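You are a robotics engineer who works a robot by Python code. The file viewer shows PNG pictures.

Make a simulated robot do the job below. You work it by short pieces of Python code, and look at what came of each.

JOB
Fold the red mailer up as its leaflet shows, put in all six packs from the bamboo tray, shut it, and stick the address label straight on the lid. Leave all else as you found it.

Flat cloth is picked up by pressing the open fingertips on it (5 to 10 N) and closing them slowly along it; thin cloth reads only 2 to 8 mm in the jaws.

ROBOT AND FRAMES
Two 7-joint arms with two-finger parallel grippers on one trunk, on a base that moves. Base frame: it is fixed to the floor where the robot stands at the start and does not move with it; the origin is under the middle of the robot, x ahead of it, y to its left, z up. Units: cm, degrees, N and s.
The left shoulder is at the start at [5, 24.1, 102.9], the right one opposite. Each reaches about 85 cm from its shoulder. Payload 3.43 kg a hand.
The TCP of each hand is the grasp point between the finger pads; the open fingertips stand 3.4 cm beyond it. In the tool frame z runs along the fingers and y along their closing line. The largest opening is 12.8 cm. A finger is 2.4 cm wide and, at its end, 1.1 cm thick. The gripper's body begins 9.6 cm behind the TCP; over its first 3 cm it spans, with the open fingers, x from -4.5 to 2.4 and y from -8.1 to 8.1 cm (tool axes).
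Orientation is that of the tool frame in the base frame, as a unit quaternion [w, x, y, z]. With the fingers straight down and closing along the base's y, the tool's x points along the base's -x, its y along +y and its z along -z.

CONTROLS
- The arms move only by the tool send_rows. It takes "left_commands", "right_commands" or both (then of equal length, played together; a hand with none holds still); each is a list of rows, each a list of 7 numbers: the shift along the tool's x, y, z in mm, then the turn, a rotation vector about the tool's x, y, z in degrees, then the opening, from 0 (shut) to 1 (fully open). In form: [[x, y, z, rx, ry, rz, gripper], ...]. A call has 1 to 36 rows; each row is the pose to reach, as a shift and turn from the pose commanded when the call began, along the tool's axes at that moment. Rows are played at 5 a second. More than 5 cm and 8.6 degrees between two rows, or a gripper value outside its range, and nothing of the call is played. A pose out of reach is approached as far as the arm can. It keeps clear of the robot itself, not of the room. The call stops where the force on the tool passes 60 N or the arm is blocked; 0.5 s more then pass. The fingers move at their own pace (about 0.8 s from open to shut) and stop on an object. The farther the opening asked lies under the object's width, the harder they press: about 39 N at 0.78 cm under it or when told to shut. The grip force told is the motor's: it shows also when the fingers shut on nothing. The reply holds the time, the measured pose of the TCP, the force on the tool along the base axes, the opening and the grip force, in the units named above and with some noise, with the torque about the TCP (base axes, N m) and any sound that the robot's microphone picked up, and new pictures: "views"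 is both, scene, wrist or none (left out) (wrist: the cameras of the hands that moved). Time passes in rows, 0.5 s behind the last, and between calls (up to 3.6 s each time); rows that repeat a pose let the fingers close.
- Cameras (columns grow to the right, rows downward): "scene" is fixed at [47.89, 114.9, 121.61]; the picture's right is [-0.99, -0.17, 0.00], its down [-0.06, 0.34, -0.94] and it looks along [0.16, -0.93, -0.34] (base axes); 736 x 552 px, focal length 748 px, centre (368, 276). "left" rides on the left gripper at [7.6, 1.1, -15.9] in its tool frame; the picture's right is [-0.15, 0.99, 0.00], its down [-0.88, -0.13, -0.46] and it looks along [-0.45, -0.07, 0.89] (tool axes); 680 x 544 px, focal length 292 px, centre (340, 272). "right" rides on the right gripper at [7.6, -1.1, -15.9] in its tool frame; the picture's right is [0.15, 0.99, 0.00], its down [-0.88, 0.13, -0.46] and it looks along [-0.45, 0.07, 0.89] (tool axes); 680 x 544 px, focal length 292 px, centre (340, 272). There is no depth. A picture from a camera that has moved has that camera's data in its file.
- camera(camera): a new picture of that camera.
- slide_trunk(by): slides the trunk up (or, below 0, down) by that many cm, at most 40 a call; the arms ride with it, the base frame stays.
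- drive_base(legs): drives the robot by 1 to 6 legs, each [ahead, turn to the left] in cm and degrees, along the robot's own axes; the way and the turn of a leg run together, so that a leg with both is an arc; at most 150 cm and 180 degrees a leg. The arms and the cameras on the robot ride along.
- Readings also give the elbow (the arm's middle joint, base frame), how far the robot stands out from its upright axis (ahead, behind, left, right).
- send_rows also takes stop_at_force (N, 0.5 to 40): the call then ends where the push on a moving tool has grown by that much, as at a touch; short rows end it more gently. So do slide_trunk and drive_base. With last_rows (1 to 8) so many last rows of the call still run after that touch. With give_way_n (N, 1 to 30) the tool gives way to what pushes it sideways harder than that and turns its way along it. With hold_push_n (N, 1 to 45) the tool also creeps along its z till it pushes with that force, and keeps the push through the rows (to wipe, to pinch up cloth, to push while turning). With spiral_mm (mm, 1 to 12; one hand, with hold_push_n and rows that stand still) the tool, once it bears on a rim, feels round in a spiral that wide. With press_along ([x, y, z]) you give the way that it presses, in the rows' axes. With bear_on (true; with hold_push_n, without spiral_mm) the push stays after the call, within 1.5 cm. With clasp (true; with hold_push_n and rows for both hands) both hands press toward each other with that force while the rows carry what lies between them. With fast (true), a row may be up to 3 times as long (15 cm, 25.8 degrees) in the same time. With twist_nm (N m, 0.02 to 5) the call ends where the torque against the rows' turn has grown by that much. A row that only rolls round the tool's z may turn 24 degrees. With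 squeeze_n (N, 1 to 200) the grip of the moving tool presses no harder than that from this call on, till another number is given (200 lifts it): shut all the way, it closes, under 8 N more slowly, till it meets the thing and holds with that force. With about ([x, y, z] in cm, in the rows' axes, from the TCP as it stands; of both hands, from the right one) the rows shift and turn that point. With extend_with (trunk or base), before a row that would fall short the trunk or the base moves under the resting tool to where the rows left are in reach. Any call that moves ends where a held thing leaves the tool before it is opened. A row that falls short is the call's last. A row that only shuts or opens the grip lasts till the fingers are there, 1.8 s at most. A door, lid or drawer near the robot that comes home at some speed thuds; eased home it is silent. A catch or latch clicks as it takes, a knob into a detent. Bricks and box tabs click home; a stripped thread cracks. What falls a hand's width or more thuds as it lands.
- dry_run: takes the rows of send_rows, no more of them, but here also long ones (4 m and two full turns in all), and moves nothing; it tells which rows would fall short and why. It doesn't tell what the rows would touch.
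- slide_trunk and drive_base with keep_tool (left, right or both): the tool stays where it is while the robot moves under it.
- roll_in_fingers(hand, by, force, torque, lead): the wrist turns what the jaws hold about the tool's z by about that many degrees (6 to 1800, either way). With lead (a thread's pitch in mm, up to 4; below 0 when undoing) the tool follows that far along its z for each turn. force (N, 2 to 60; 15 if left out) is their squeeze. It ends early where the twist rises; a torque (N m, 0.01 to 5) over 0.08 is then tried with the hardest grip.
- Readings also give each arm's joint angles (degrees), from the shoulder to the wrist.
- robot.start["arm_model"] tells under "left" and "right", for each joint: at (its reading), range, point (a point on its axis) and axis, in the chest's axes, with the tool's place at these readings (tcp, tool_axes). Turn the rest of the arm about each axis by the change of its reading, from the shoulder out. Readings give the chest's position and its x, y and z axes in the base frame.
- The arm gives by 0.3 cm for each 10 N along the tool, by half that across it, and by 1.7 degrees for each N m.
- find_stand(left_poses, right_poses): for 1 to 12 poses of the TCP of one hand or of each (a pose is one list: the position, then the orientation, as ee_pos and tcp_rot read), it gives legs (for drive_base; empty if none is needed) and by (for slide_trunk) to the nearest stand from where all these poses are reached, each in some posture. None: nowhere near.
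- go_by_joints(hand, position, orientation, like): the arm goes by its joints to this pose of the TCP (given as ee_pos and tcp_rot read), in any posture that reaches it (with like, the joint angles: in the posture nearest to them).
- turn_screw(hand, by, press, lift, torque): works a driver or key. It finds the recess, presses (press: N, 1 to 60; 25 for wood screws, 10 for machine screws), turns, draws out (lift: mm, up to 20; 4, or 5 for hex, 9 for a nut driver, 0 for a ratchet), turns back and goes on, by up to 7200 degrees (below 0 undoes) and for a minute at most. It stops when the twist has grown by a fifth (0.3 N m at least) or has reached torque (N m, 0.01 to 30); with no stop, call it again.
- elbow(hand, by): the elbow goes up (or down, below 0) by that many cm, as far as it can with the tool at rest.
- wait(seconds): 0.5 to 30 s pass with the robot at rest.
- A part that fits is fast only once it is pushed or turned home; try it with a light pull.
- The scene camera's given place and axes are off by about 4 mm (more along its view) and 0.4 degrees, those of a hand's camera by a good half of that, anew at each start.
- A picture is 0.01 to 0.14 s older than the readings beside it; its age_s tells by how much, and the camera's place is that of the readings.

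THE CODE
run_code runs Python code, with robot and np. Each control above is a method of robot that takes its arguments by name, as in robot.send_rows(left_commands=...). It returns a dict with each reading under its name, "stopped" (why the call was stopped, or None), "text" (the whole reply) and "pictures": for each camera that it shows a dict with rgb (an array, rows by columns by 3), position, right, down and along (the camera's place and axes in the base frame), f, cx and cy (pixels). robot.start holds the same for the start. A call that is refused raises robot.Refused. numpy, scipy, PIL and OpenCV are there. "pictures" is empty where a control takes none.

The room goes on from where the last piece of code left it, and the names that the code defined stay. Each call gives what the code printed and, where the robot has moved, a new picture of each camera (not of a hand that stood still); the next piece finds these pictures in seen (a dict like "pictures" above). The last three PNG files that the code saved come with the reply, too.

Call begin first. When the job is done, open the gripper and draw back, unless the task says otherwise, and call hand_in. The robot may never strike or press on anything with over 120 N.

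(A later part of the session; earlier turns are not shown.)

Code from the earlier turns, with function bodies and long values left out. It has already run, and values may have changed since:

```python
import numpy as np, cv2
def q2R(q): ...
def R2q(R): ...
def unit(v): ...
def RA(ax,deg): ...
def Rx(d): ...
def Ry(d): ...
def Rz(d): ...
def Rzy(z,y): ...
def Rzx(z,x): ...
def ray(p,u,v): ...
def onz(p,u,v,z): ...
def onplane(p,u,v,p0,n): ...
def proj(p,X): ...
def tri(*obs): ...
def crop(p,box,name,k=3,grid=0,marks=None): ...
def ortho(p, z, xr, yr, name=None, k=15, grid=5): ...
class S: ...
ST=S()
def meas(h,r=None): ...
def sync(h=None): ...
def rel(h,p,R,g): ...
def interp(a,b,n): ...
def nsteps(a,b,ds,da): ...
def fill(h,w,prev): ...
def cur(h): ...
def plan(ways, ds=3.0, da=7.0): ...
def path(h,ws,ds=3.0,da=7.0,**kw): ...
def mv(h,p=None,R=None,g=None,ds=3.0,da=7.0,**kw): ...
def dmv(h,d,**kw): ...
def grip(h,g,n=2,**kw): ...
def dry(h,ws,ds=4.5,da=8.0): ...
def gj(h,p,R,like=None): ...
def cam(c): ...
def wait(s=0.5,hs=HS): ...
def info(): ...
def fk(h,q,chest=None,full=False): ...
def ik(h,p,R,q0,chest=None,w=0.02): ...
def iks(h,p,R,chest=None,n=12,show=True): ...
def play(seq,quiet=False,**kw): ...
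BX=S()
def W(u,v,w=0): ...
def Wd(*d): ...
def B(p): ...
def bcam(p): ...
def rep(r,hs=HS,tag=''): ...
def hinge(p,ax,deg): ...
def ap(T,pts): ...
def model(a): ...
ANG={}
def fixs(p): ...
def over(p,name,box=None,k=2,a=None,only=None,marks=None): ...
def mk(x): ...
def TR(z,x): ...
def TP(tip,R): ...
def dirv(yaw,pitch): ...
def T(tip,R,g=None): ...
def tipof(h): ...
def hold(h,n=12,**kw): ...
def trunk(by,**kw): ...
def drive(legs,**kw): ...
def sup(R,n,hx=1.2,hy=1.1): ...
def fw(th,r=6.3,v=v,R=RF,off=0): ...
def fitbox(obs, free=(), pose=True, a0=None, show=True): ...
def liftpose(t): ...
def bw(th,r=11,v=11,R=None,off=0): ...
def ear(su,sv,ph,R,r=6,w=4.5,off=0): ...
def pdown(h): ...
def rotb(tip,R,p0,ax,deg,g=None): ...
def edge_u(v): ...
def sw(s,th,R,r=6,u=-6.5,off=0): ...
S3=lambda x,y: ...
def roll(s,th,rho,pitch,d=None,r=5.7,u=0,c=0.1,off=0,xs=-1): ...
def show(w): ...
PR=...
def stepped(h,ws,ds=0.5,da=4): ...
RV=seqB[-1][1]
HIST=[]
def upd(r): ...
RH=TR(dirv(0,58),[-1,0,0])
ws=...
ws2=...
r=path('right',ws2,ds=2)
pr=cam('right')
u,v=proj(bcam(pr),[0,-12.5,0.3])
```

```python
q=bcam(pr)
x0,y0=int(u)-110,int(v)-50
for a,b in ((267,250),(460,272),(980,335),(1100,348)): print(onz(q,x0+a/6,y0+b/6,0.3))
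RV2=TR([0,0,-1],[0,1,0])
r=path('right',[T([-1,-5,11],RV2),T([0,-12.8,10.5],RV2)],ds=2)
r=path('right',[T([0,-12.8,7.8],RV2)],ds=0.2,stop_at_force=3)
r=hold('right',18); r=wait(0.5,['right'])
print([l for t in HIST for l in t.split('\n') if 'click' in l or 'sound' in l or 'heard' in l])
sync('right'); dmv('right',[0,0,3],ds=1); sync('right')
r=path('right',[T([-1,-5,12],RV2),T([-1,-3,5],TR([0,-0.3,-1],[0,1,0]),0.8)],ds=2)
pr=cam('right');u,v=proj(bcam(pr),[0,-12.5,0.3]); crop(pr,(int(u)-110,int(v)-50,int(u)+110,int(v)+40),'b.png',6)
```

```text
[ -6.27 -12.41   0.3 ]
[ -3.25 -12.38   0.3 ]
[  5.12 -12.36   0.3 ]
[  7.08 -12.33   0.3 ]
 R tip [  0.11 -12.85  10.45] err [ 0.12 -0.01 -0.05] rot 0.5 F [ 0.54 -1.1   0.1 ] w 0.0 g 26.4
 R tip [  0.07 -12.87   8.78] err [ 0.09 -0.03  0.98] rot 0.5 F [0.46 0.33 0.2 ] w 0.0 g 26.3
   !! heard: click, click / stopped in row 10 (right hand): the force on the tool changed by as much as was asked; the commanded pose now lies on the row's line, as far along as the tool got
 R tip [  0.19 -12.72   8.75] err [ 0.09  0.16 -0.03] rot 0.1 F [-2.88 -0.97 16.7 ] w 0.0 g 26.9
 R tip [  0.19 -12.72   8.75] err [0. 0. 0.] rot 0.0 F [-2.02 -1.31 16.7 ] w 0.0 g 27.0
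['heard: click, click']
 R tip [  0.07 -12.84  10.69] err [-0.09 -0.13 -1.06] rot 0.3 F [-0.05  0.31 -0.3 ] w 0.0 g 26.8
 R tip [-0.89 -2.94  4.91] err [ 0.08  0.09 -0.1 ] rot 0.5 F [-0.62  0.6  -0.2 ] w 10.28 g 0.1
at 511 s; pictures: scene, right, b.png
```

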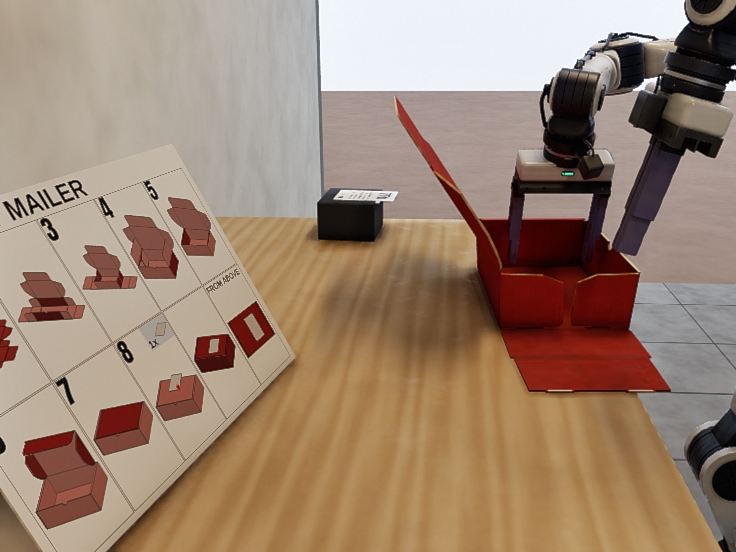

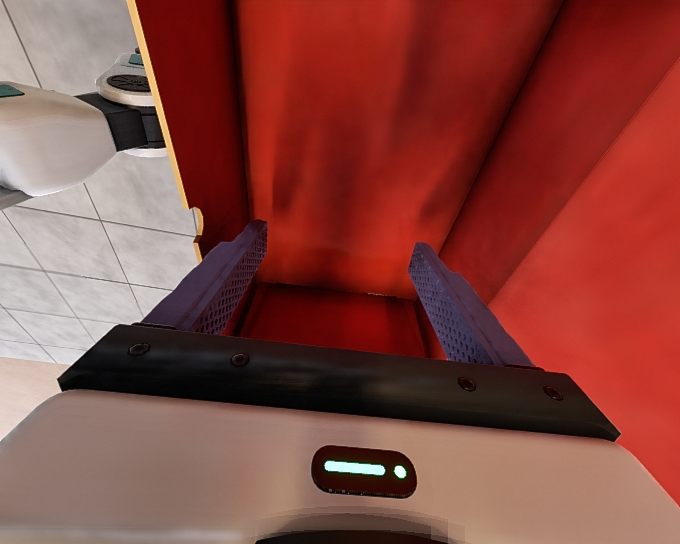

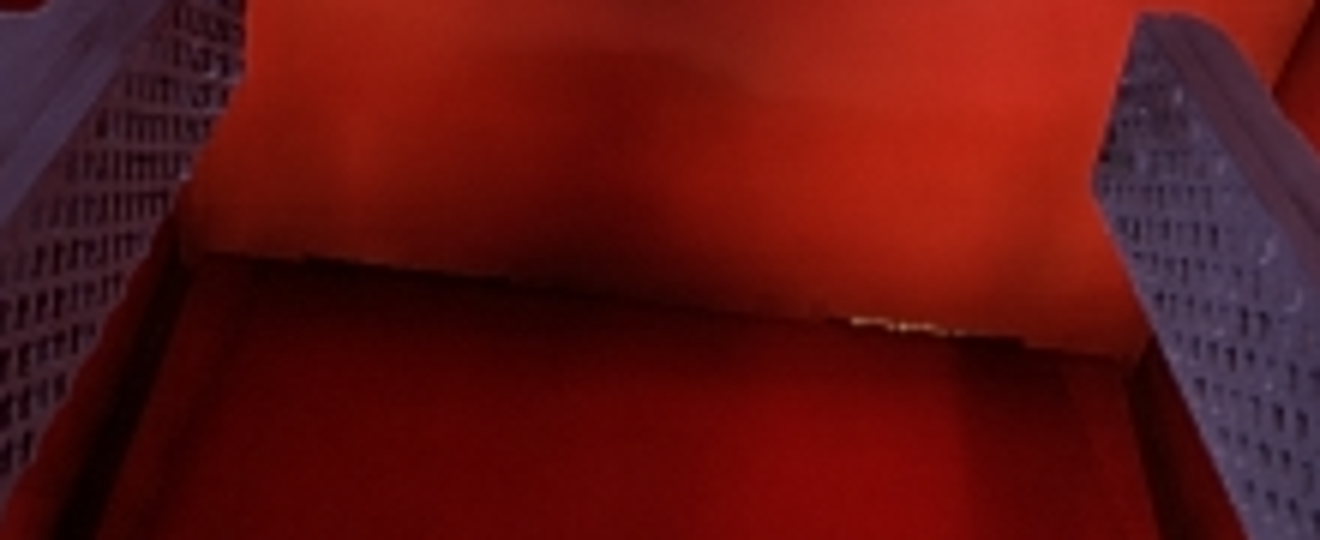

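```python
RH=TR(dirv(0,58),[-1,0,0])
ws=[T([-1,-4,13],RV2,0.68),T([-1,-4,13],TR([0.2,0,-1],[-0.7,0.7,0])),T([0.5,-4.8,12],RH),T([1.5,-4.8,2.5],RH)]
dry('right',ws)
r=path('right',ws,ds=2)
r=path('right',[T([1.5,-4.8,0.3],RH)],ds=0.3,stop_at_force=4)
hold('right',28,press_along=pdown('right'))
pl=cam('left'); ps=cam('scene')
over(pl,'a.png',(0,0,680,400),2); over(ps,'c.png',(380,80,736,410),3)
s=1
RS=TR(dirv(-50,25),[0,0,1])
print([edge_u(v) for v in (20,30)])
wsL=[T([-5,26,13],TR(dirv(-40,55),[-0.5,-0.8,0]),0),T([-6,25,9],RS),T([-12,21,3],RS),T([-12,21,-3.8],RS),T([-7.3,19.3,-3.8],RS)]
arc=[sw(1,t,RS,u=-7.3+0.9*np.clip((t-28)/20,0,1)) for t in range(-15,91,5)]
dry('left',wsL+arc[::4]+arc[-1:])
```

```text
every row is in reach
 R tip [ 1.42 -4.76  2.37] err [-0.09  0.03 -0.13] rot 0.1 F [-0.15  0.33 -0.5 ] w 8.69 g 0.1
 R tip [ 1.64 -4.86  1.03] err [ 0.15 -0.04  0.73] rot 0.1 F [-0.65  0.4   1.2 ] w 8.69 g 0.0
   !! stopped in row 7 (right hand): the force on the tool changed by as much as was asked; the commanded pose now lies on the row's line, as far along as the tool got
 R tip [ 1.55 -4.91  1.02] err [-0.14 -0.07 -0.04] rot 1.1 F [-5.73 -4.99 26.9 ] w 8.69 g 0.1
[np.float64(-4.78327752725634), np.float64(-4.177002910925531)]
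every row is in reach
at 520 s; pictures: scene, right, a.png, c.png
```

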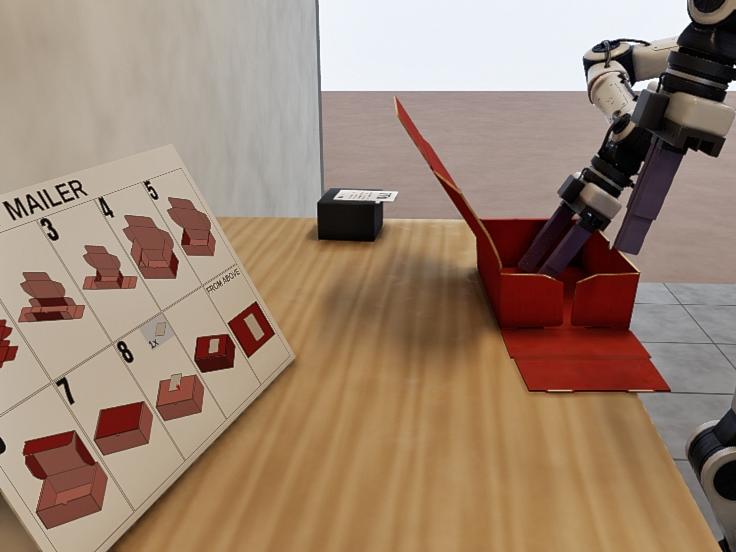

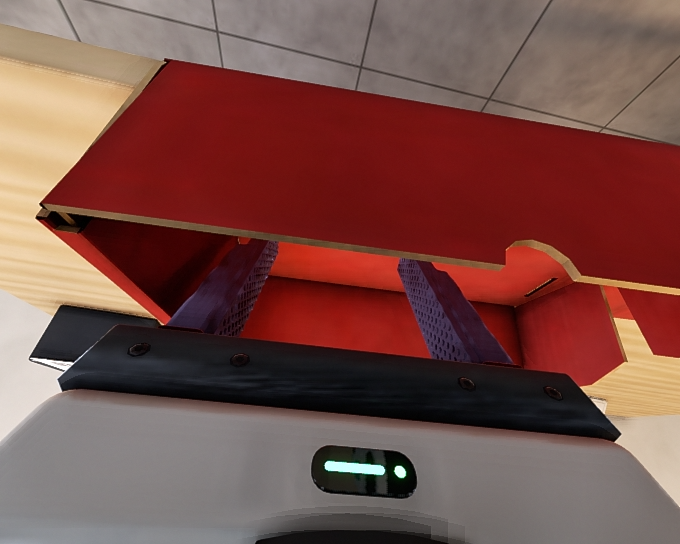

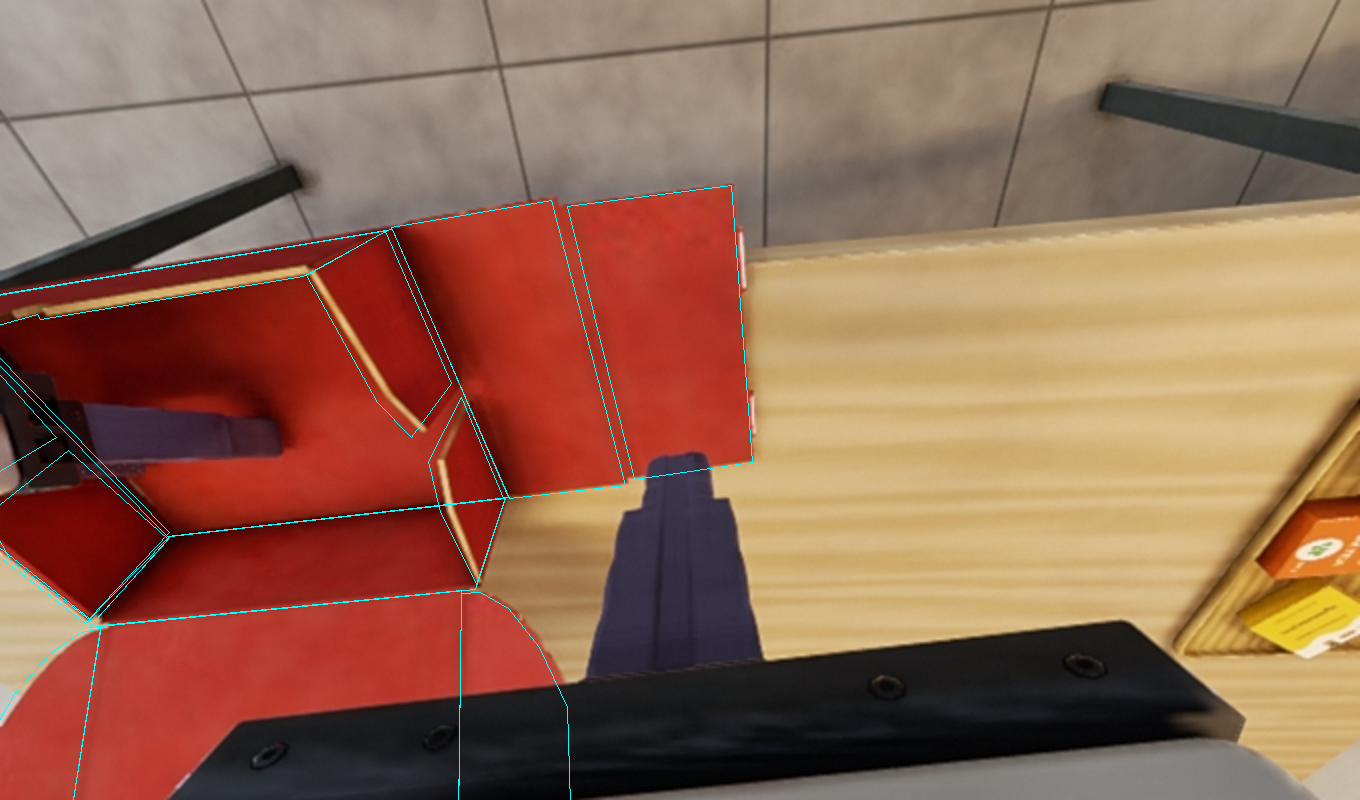

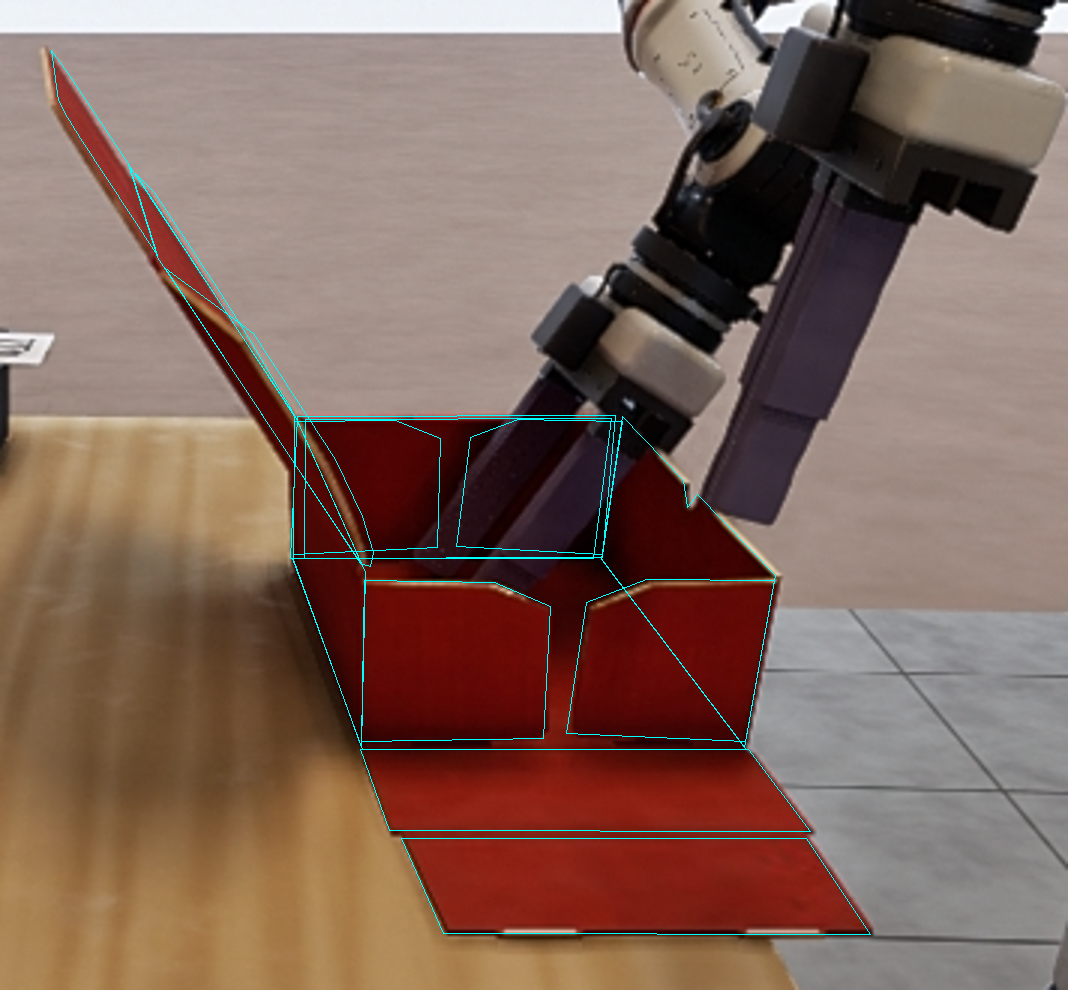

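```python
RB=TR(dirv(-85,33),[0,0,1])
w1=[T([-2,26,14],TR(dirv(-50,60),[-0.5,-0.8,0]),0),T([0,24,10],RB),ear(-1,1,65,RB,r=6.2,w=4.5)]
w2=[ear(-1,1,t,RB,r=6.2,w=4.6) for t in (80,95,110,120,130,115,95,70)]
w3=[ear(1,1,t,RB,r=6.2,w=4.6) for t in (68,80,95,110,120,130,115,95,70)]
dry('left',w1+w2+w3+wsL[1:])
r=path('left',w1,ds=2)
if not r['bad']: r=path('left',w2,ds=0.7,stop_at_force=5)
if not r['bad']: r=path('left',w3,ds=0.7,stop_at_force=5)
if not r['bad']:
    r=path('left',[T([0,24,10],RB)]+wsL[1:],ds=1.3,stop_at_force=4)
    crop(cam('left'),(0,0,680,400),'a.png',2)
if not r['bad']:
    r=path('left',arc,ds=0.5,stop_at_force=10); wait(0.5)
    over(cam('left'),'b.png',(0,0,680,400),2,a=dict(ANG,sL=90))
```

```text
every row is in reach
 L tip [-3.77 17.17  4.38] err [-0.24  0.29 -0.11] rot 0.7 F [ 0.79 -0.12 -0.4 ] w 0.01 g 30.4
 L tip [-3.26 16.56  4.53] err [-0.06  0.23 -0.05] rot 0.7 F [-0.85 -0.27  0.2 ] w 0.01 g 30.0
 L tip [ 3.31 16.71  4.51] err [-0.03  0.26 -0.07] rot 0.7 F [ 0.5  -0.68 -0.6 ] w 0.01 g 29.9
 L tip [-7.27 19.52 -3.87] err [-0.    0.22 -0.07] rot 0.6 F [0.23 0.17 0.1 ] w 0.01 g 30.5
 L tip [-6.36 14.91  5.94] err [-0.01  0.37 -0.21] rot 0.6 F [-0.33  1.77 -1.8 ] w 0.01 g 30.5
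 L tip [-6.37 14.9   5.97] err [-0.02  0.36 -0.18] rot 0.5 F [ 0.86  0.98 -1.7 ] w 0.01 g 30.1
 R tip [ 1.73 -4.51  1.  ] err [ 0.11  0.43 -0.03] rot 0.4 F [-4.55 -3.24 26.2 ] w 8.69 g 0.0
at 568 s; pictures: scene, left, a.png, b.png
```

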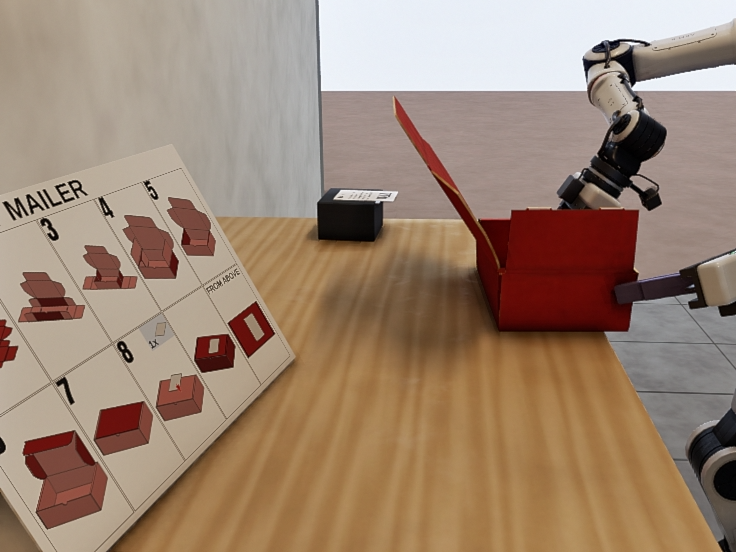

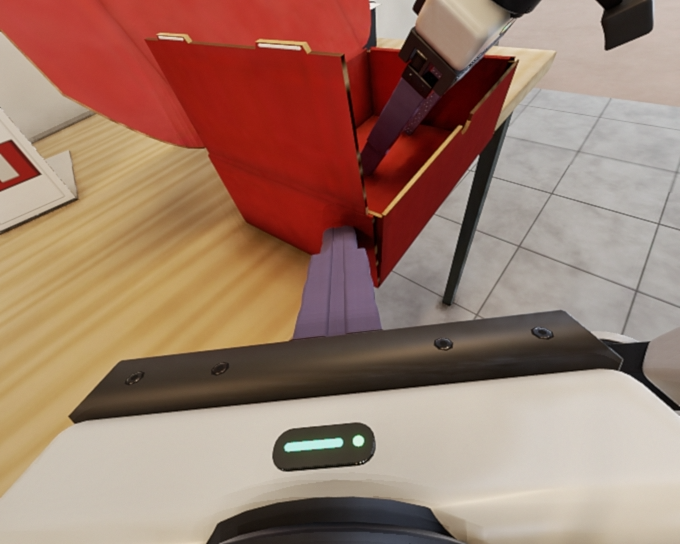

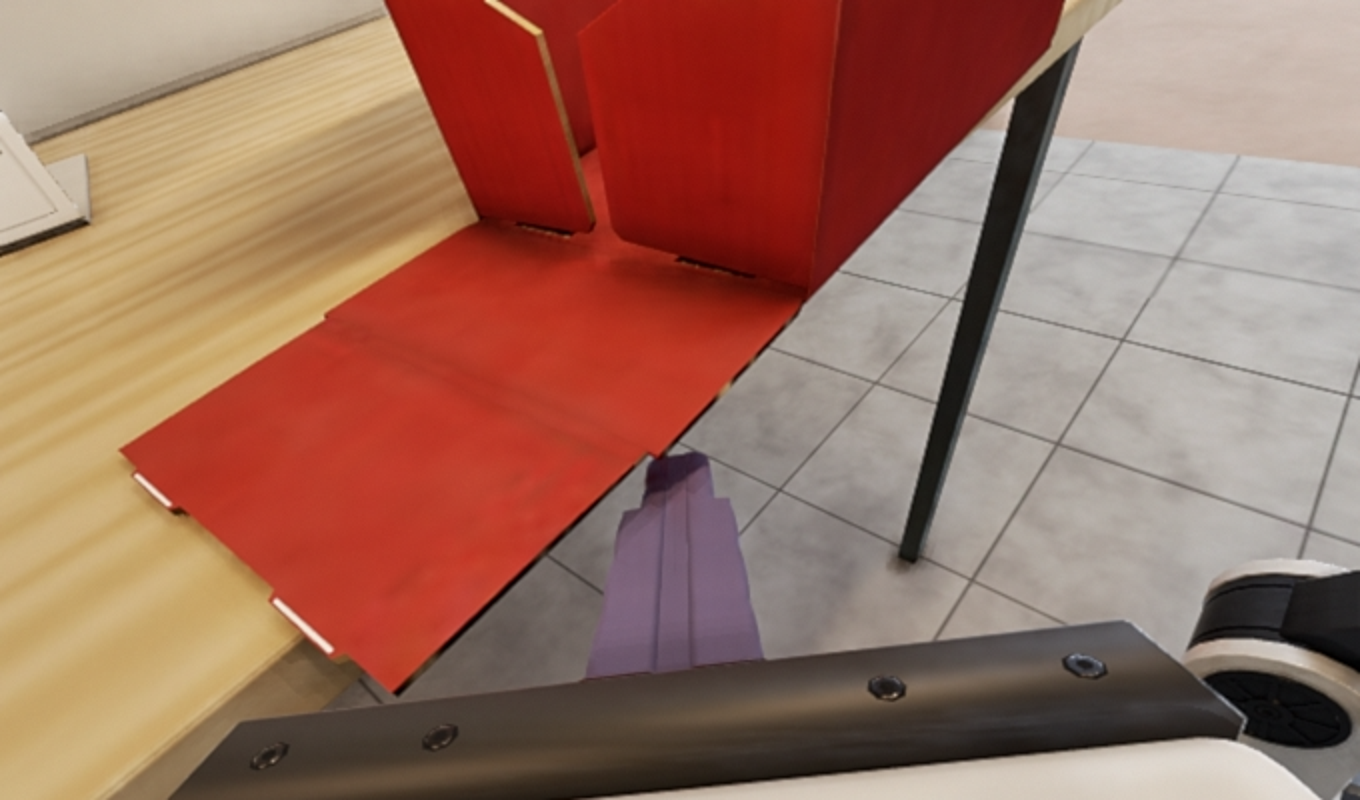

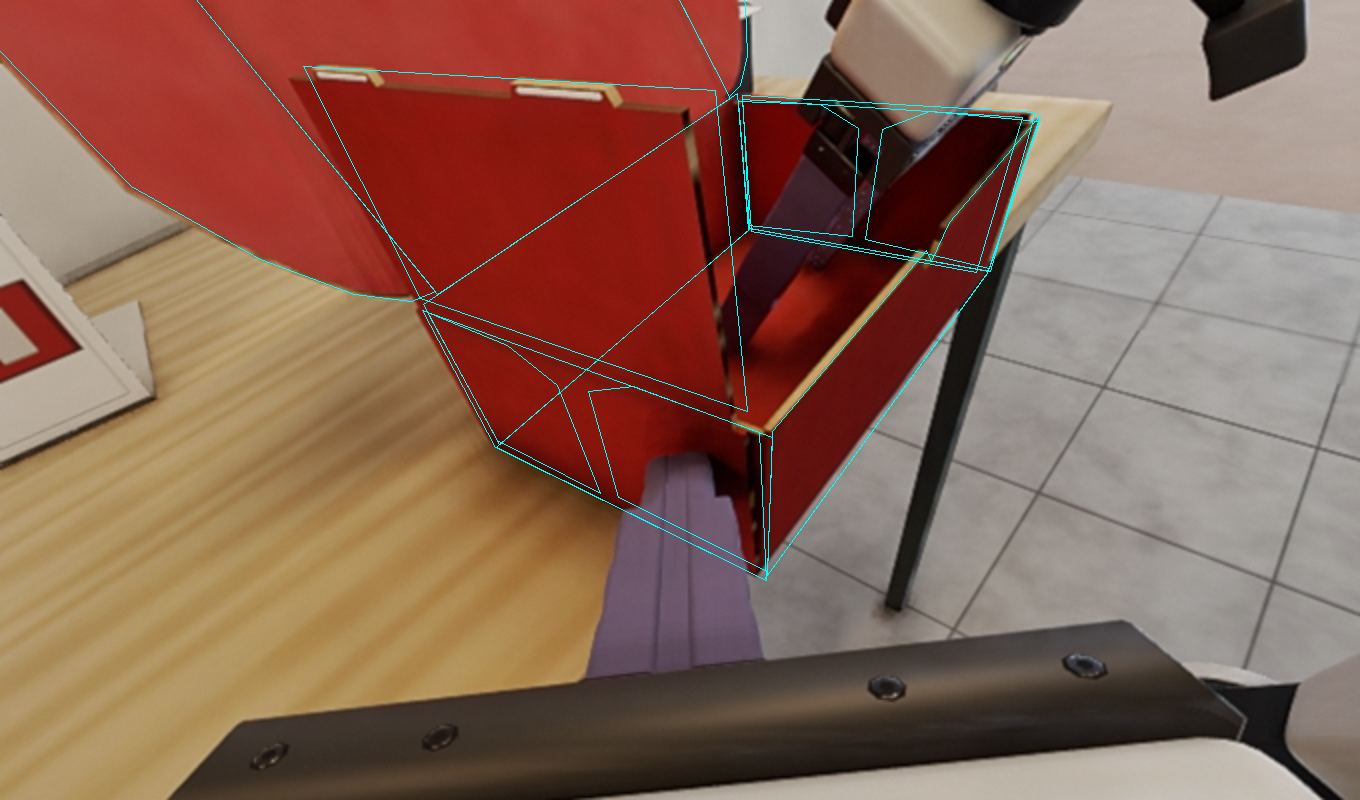

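```python
r=path('left',[sw(1,t,RS,u=-6.4) for t in range(92,104,2)],ds=0.15,stop_at_force=4); wait(0.5)
r=path('left',[sw(1,t,RS,u=-6.4) for t in range(85,44,-5)],ds=0.7)
r=path('left',[T([-12,22,5],RS),T([-13,25,13],RS)],ds=1.5)
pl=cam('left');ps=cam('scene'); ANG['sL']=61
over(pl,'b.png',(0,0,680,400),2); over(ps,'c.png',(380,80,736,410),3); info()
```

```text
L tip [-6.4  14.52  6.07] err [-0.23  1.47 -0.15] rot 0.6 F [ 2.61  1.82 -0.4 ] w 0.01 g 30.2
   !! stopped in row 5 (left hand): the force on the tool changed by as much as was asked; the commanded pose now lies on the row's line, as far along as the tool got
 L tip [-6.4  14.52  6.07] err [0. 0. 0.] rot 0.0 F [0.97 2.38 0.3 ] w 0.01 g 30.3
 R tip [ 1.73 -4.51  1.  ] err [ 0.11  0.43 -0.03] rot 0.4 F [-4.76 -3.31 27.9 ] w 8.69 g 0.1
 L tip [-6.4  18.62  3.39] err [ 0.02 -0.1   0.19] rot 0.3 F [ 0.59 -0.8   0.2 ] w 0.01 g 30.2
 L tip [-13.04  24.99  13.02] err [-0.03 -0.01  0.01] rot 0.3 F [-0.35  0.36 -0.9 ] w 0.01 g 30.8
clock 574.7
left_joint angles [-51.7, 35.5, 42.9, 136.3, -75.0, 54.3, -58.4]
left_elbow [-25.03, 41.45, 101.52]
right_joint angles [77.3, 19.7, -103.4, 107.4, 38.9, -78.0, 95.2]
right_elbow [28.94, -30.1, 110.99]
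trunk travel left (down, up) [-34.9, 5.2]
robot x, y, heading [-7.91, -0.46, 4.9]
chest position [-8.21, -0.56, 117.74]
stands out [51.3, 28.0, 50.3, 38.6]
at 575 s; pictures: scene, left, b.png, c.png
```

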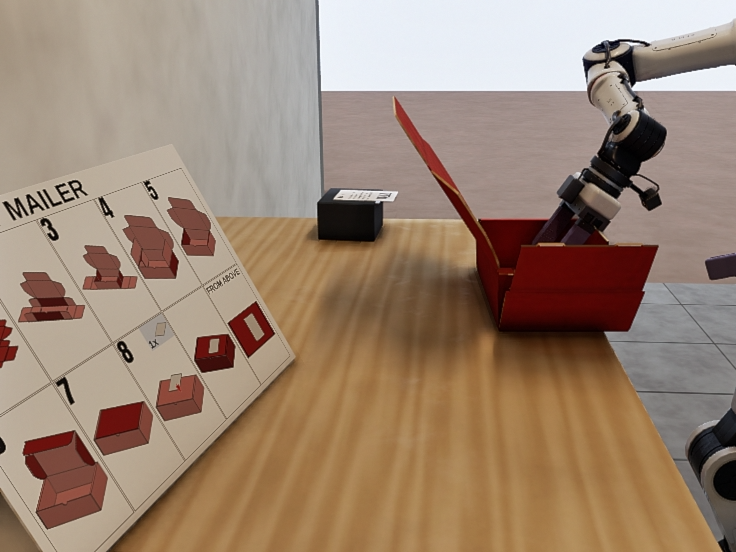

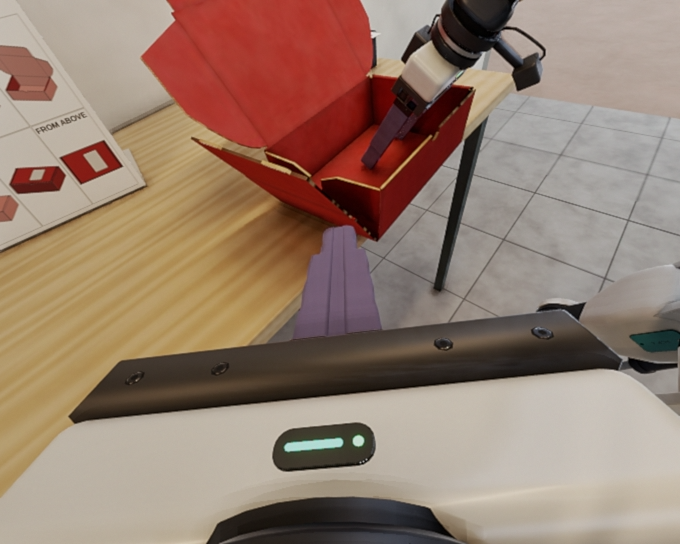

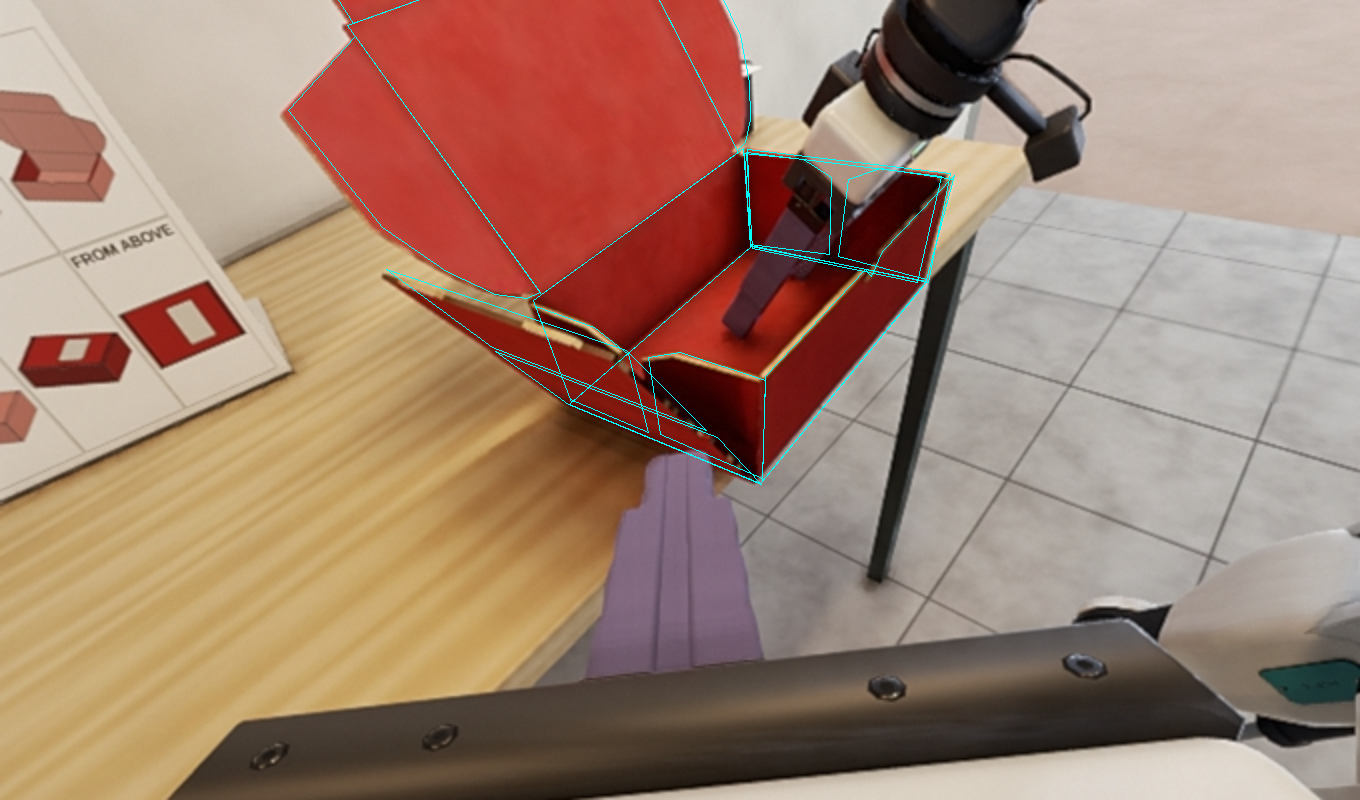

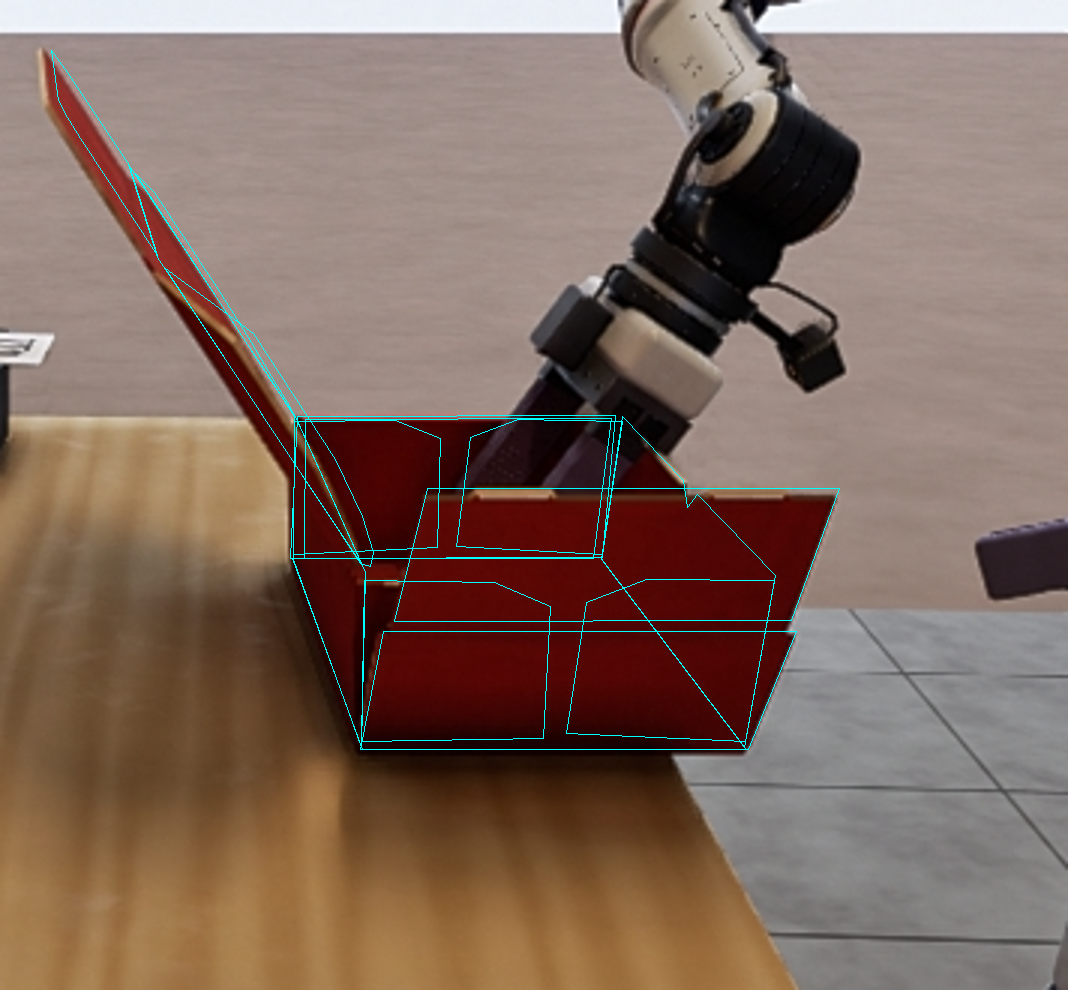

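```python
BX.o=W(0.05,0.15,0); s=1
R22=roll(s,58,0,22,d=9)[1]
app=[T([-10,33,14],TR(dirv(-75,25),[-0.7,0,0.7]),0.7),T([-3,30,11.5],R22,9/12.8),roll(s,58,0,22,d=9,off=0.6)]
seqA=[roll(s,60+30*k,25*k,22,d=9) for k in np.linspace(0,1,7)]
seqB=[roll(s,90,a,p,d=9 if a<70 else None,c=0.2) for a,p in PR]
dry('left',app+seqA[::3]+seqB)
for w in (app[1],seqB[5],seqB[-1]): iks('left',w[0],w[1]); print()
```

```text
left hand would fall short: row 3 (row 3: joint 6, 7 at its end (1 is at the shoulder); short by 6.0 cm and 0.0 degrees; another posture of the arm reaches the last pose; with extend_with the robot looks for a place from which the rows are in reach)
  q [ 20.  60. -15.  72. 129. -93.  -3.] margin 22 elbow [ -0.  51. 104.]
  q [ 71.  74. -96.  72. -17.  80. 157.] margin 15 elbow [  2.  54. 114.]
  q [ 101.   21.  141.   72. -105. -110.  -74.] margin 5 elbow [ 22.  38. 122.]
  q [ -66.  130.   -1.   72. -148.  -84.  -55.] margin 0 elbow [ 12.  49. 124.]

  q [ 63.  51. -68. 100.  97. -69.  45.] margin 44 elbow [ 12.  48. 109.]
  q [  67.   52.  -73.  100.  -81.   66. -135.] margin 37 elbow [ 12.  49. 110.]
  q [ 49.  45. -48. 100.  87. -80.  46.] margin 35 elbow [ 11.  46. 104.]
  q [ -66.  138.   41.  100.  -38.   36. -157.] margin 0 elbow [ 15.  45. 126.]

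  q [  87.   33. -101.   95.  -93.   78. -114.] margin 37 elbow [ 20.  41. 116.]
  q [ 84.  33. -96.  95.  84. -81.  66.] margin 34 elbow [ 20.  42. 115.]
  q [ 73.  33. -81.  95.  76. -91.  64.] margin 24 elbow [ 19.  41. 110.]
at 575 s; pictures: scene
```

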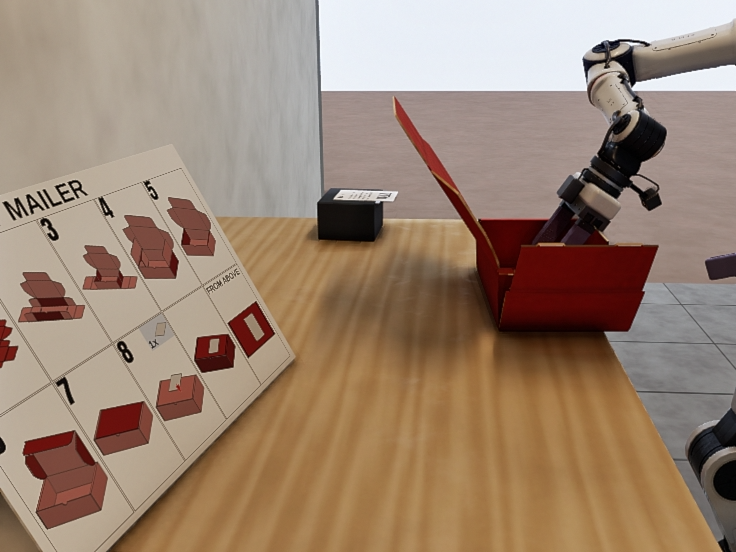

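```python
r=path('left',[T([-10,40,22],TR(dirv(-70,35),[-0.4,0,0.9]),0.7)])
Rg=TR(dirv(-80,35),[-1,0,0])
iks('left',TP([-8,40,22],Rg),Rg)
gj('left',TP([-8,40,22],Rg),Rg,like=[60,70,-65,70,130,-80,10])
app[0]=T([-5,33,14],R22,9/12.8)
dry('left',app+seqA[::3]+seqB)
```

```text
L tip [-10.08  39.96  22.1 ] err [-0.07 -0.04  0.09] rot 0.3 F [0.52 0.12 0.  ] w 8.94 g 0.0
  q [-10. 122. -32.  85.   8.  79. 141.] margin 25 elbow [ -3.  51. 133.]
  q [ 80.  97. -82.  85. 146. -87.  -6.] margin 18 elbow [-10.  55. 118.]
  q [-17.  75.  34.  85. 129. -98.   6.] margin 17 elbow [ -8.  54. 110.]
  q [133.  28. 127.  85.  54. 101. 106.] margin 14 elbow [ 13.  41. 135.]
  q [ 131.   26.  125.   85. -123. -103.  -76.] margin 12 elbow [ 15.  41. 135.]
  q [ -23.  134.  -37.   85. -155.  -83.  -53.] margin 9 elbow [  2.  48. 136.]
  q [  -9.   71.   31.   85.  -55.  101. -171.] margin 1 elbow [ -8.  53. 109.]
  q [ 166.  107. -147.   86.  -53.  100. -172.] margin 0 elbow [ -8.  54. 109.]
 L tip [-8.   39.97 22.07] err [-0.   -0.03  0.08] rot 0.3 F [ 0.25 -0.34 -0.3 ] w 8.94 g 0.0
   joints [57.1, 98.0, -62.6, 86.0, 149.9, -85.0, -8.4] elbow [-9.67, 54.54, 119.88]
every row is in reach
at 583 s; pictures: scene, left
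```

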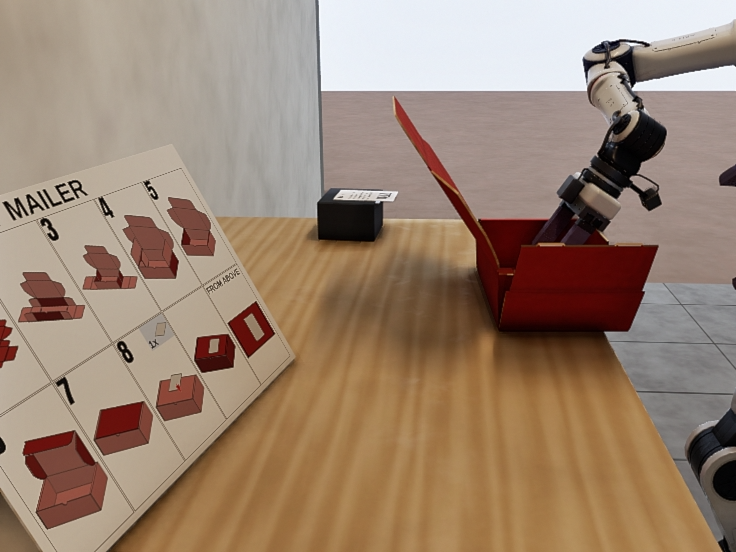

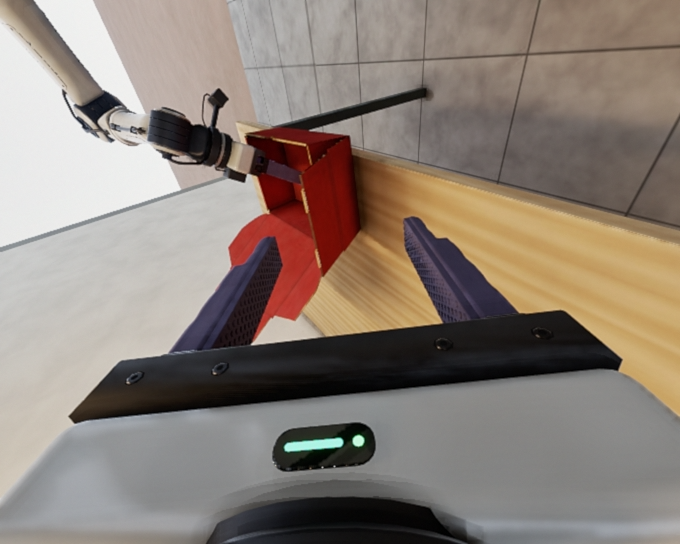

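```python
r=path('left',app,ds=1.5,stop_at_force=4)
if not r['bad']: r=path('left',seqA,ds=0.6,stop_at_force=8)
if not r['bad']:
    r=play(stepped('left',seqB[:7]),stop_at_force=10); wait(0.5)
    crop(cam('scene'),(440,120,736,350),'a.png',4)
if not r['bad']:
    r=play(stepped('left',seqB[7:]),stop_at_force=12); wait(0.5)
    over(cam('left'),'b.png',(0,0,680,400),2,a=dict(ANG,sL=90,rL=165))
```

```text
L tip [ 0.06 23.41  8.07] err [0.05 0.   0.04] rot 0.4 F [ 0.52 -0.59  0.1 ] w 8.94 g 0.0
 L tip [-0.03 12.67 10.27] err [-0.06  0.1   0.1 ] rot 0.4 F [-0.31  1.26 -0.2 ] w 8.9 g 0.0
 L tip [ 0.09 10.4   7.18] err [0.09 0.05 0.06] rot 0.2 F [-0.31 -0.05  2.6 ] w 7.23 g 0.1
 L tip [ 0.09 10.4   7.17] err [0.1  0.05 0.05] rot 0.2 F [-0.78  0.22  1.2 ] w 7.23 g 0.5
 R tip [ 1.73 -4.63  1.  ] err [ 0.15  0.46 -0.03] rot 0.4 F [-3.8  -2.96 27.3 ] w 8.69 g 0.1
 L tip [-0.18 12.1   3.08] err [-0.16 -0.24  0.01] rot 0.3 F [ 0.04 -1.73  0.2 ] w 2.68 g 2.1
 L tip [-0.18 12.11  3.08] err [-0.16 -0.23  0.01] rot 0.3 F [ 0.07 -2.84  1.6 ] w 2.67 g 1.4
 R tip [ 1.73 -4.63  1.  ] err [ 0.15  0.46 -0.03] rot 0.4 F [-4.4  -2.26 28.4 ] w 8.69 g 0.0
at 608 s; pictures: scene, left, a.png, b.png
```

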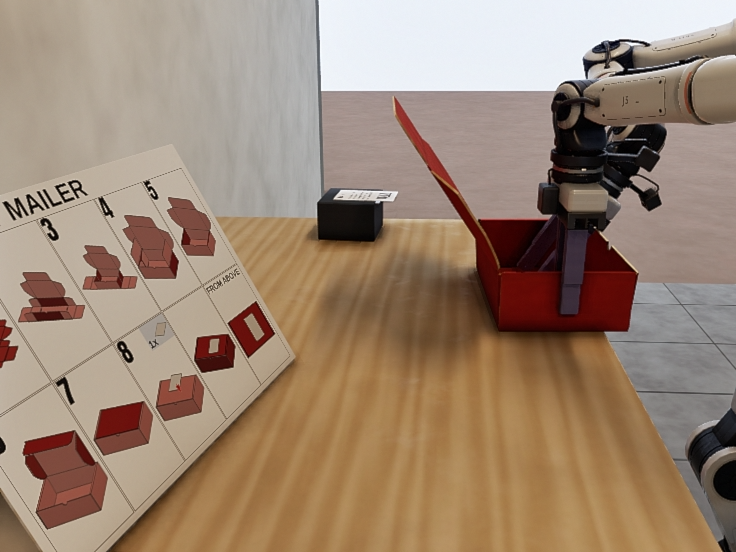

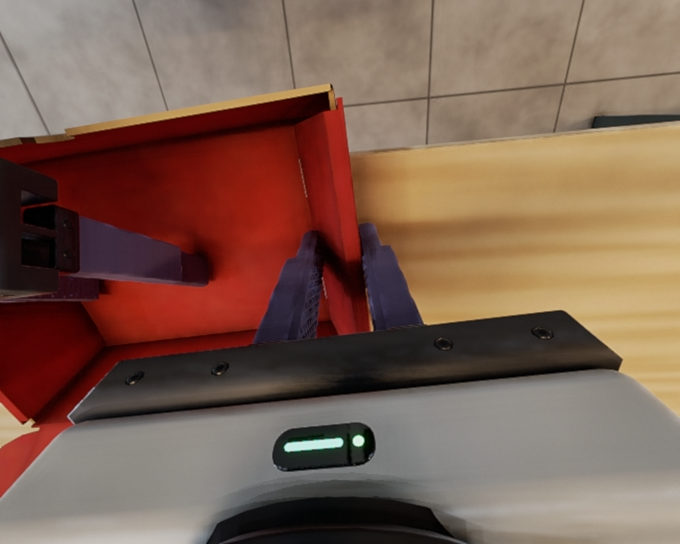

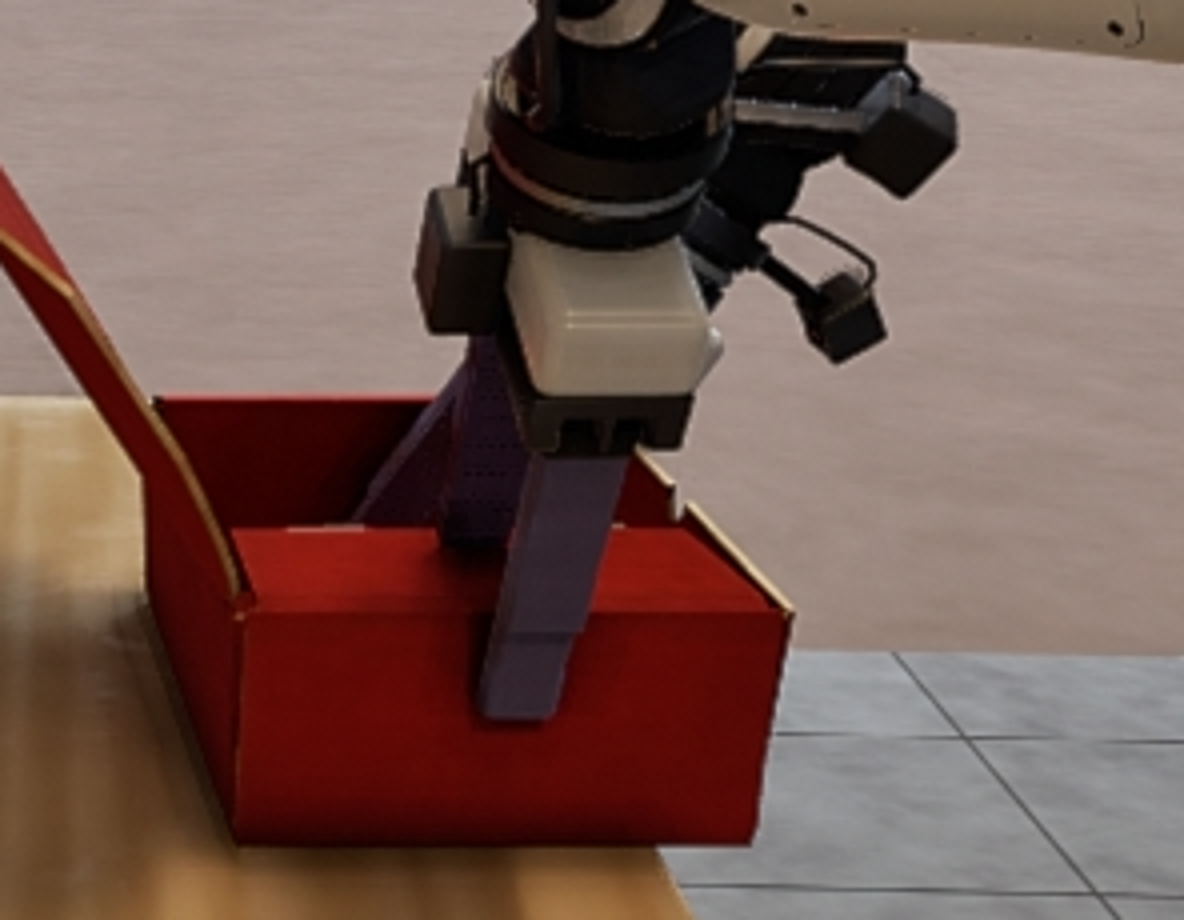

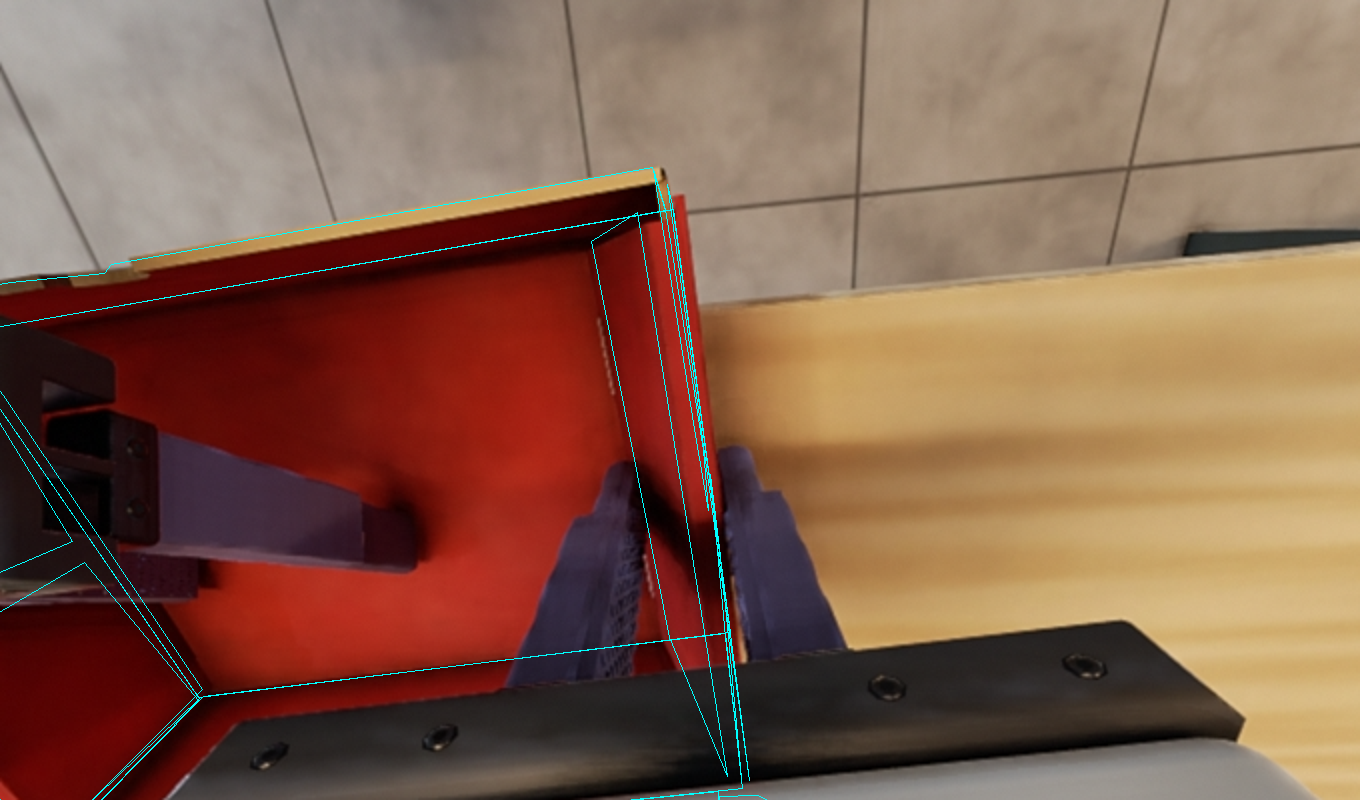

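```python
RV=seqB[-1][1]
r=path('left',[T([0,12.45,1.8],RV)],ds=0.3,stop_at_force=10)
r=play({'left':[T([0,12.55,1.8],RV,2.0/12.8)]*2+[T([0,12.7,1.8],RV,2.0/12.8)]+[T([0,12.7,1.8],RV,1.2/12.8)]+[T([0,12.9,1.8],RV,0)]*5}); wait(0.5)
crop(cam('left'),(100,50,500,380),'a.png',3)
```

```text
L tip [ 0.07 12.26  2.78] err [ 0.09 -0.15  0.98] rot 0.5 F [ 0.93 -3.18  0.2 ] w 2.7 g 2.8
   !! stopped in row 5 (left hand): the force on the tool changed by as much as was asked; the commanded pose now lies on the row's line, as far along as the tool got
 L tip [ 0.16 12.5   2.55] err [ 0.16 -0.3   0.75] rot 1.5 F [-0.34 -6.12 12.6 ] w 2.03 g 33.0
 L tip [ 0.16 12.51  2.55] err [ 0.16 -0.29  0.75] rot 1.5 F [-1.42 -5.95 13.5 ] w 2.01 g 32.4
 R tip [ 1.74 -4.63  1.01] err [ 0.15  0.47 -0.03] rot 0.6 F [-2.62 -1.92 27.  ] w 8.69 g 0.1
at 612 s; pictures: scene, left, a.png
```

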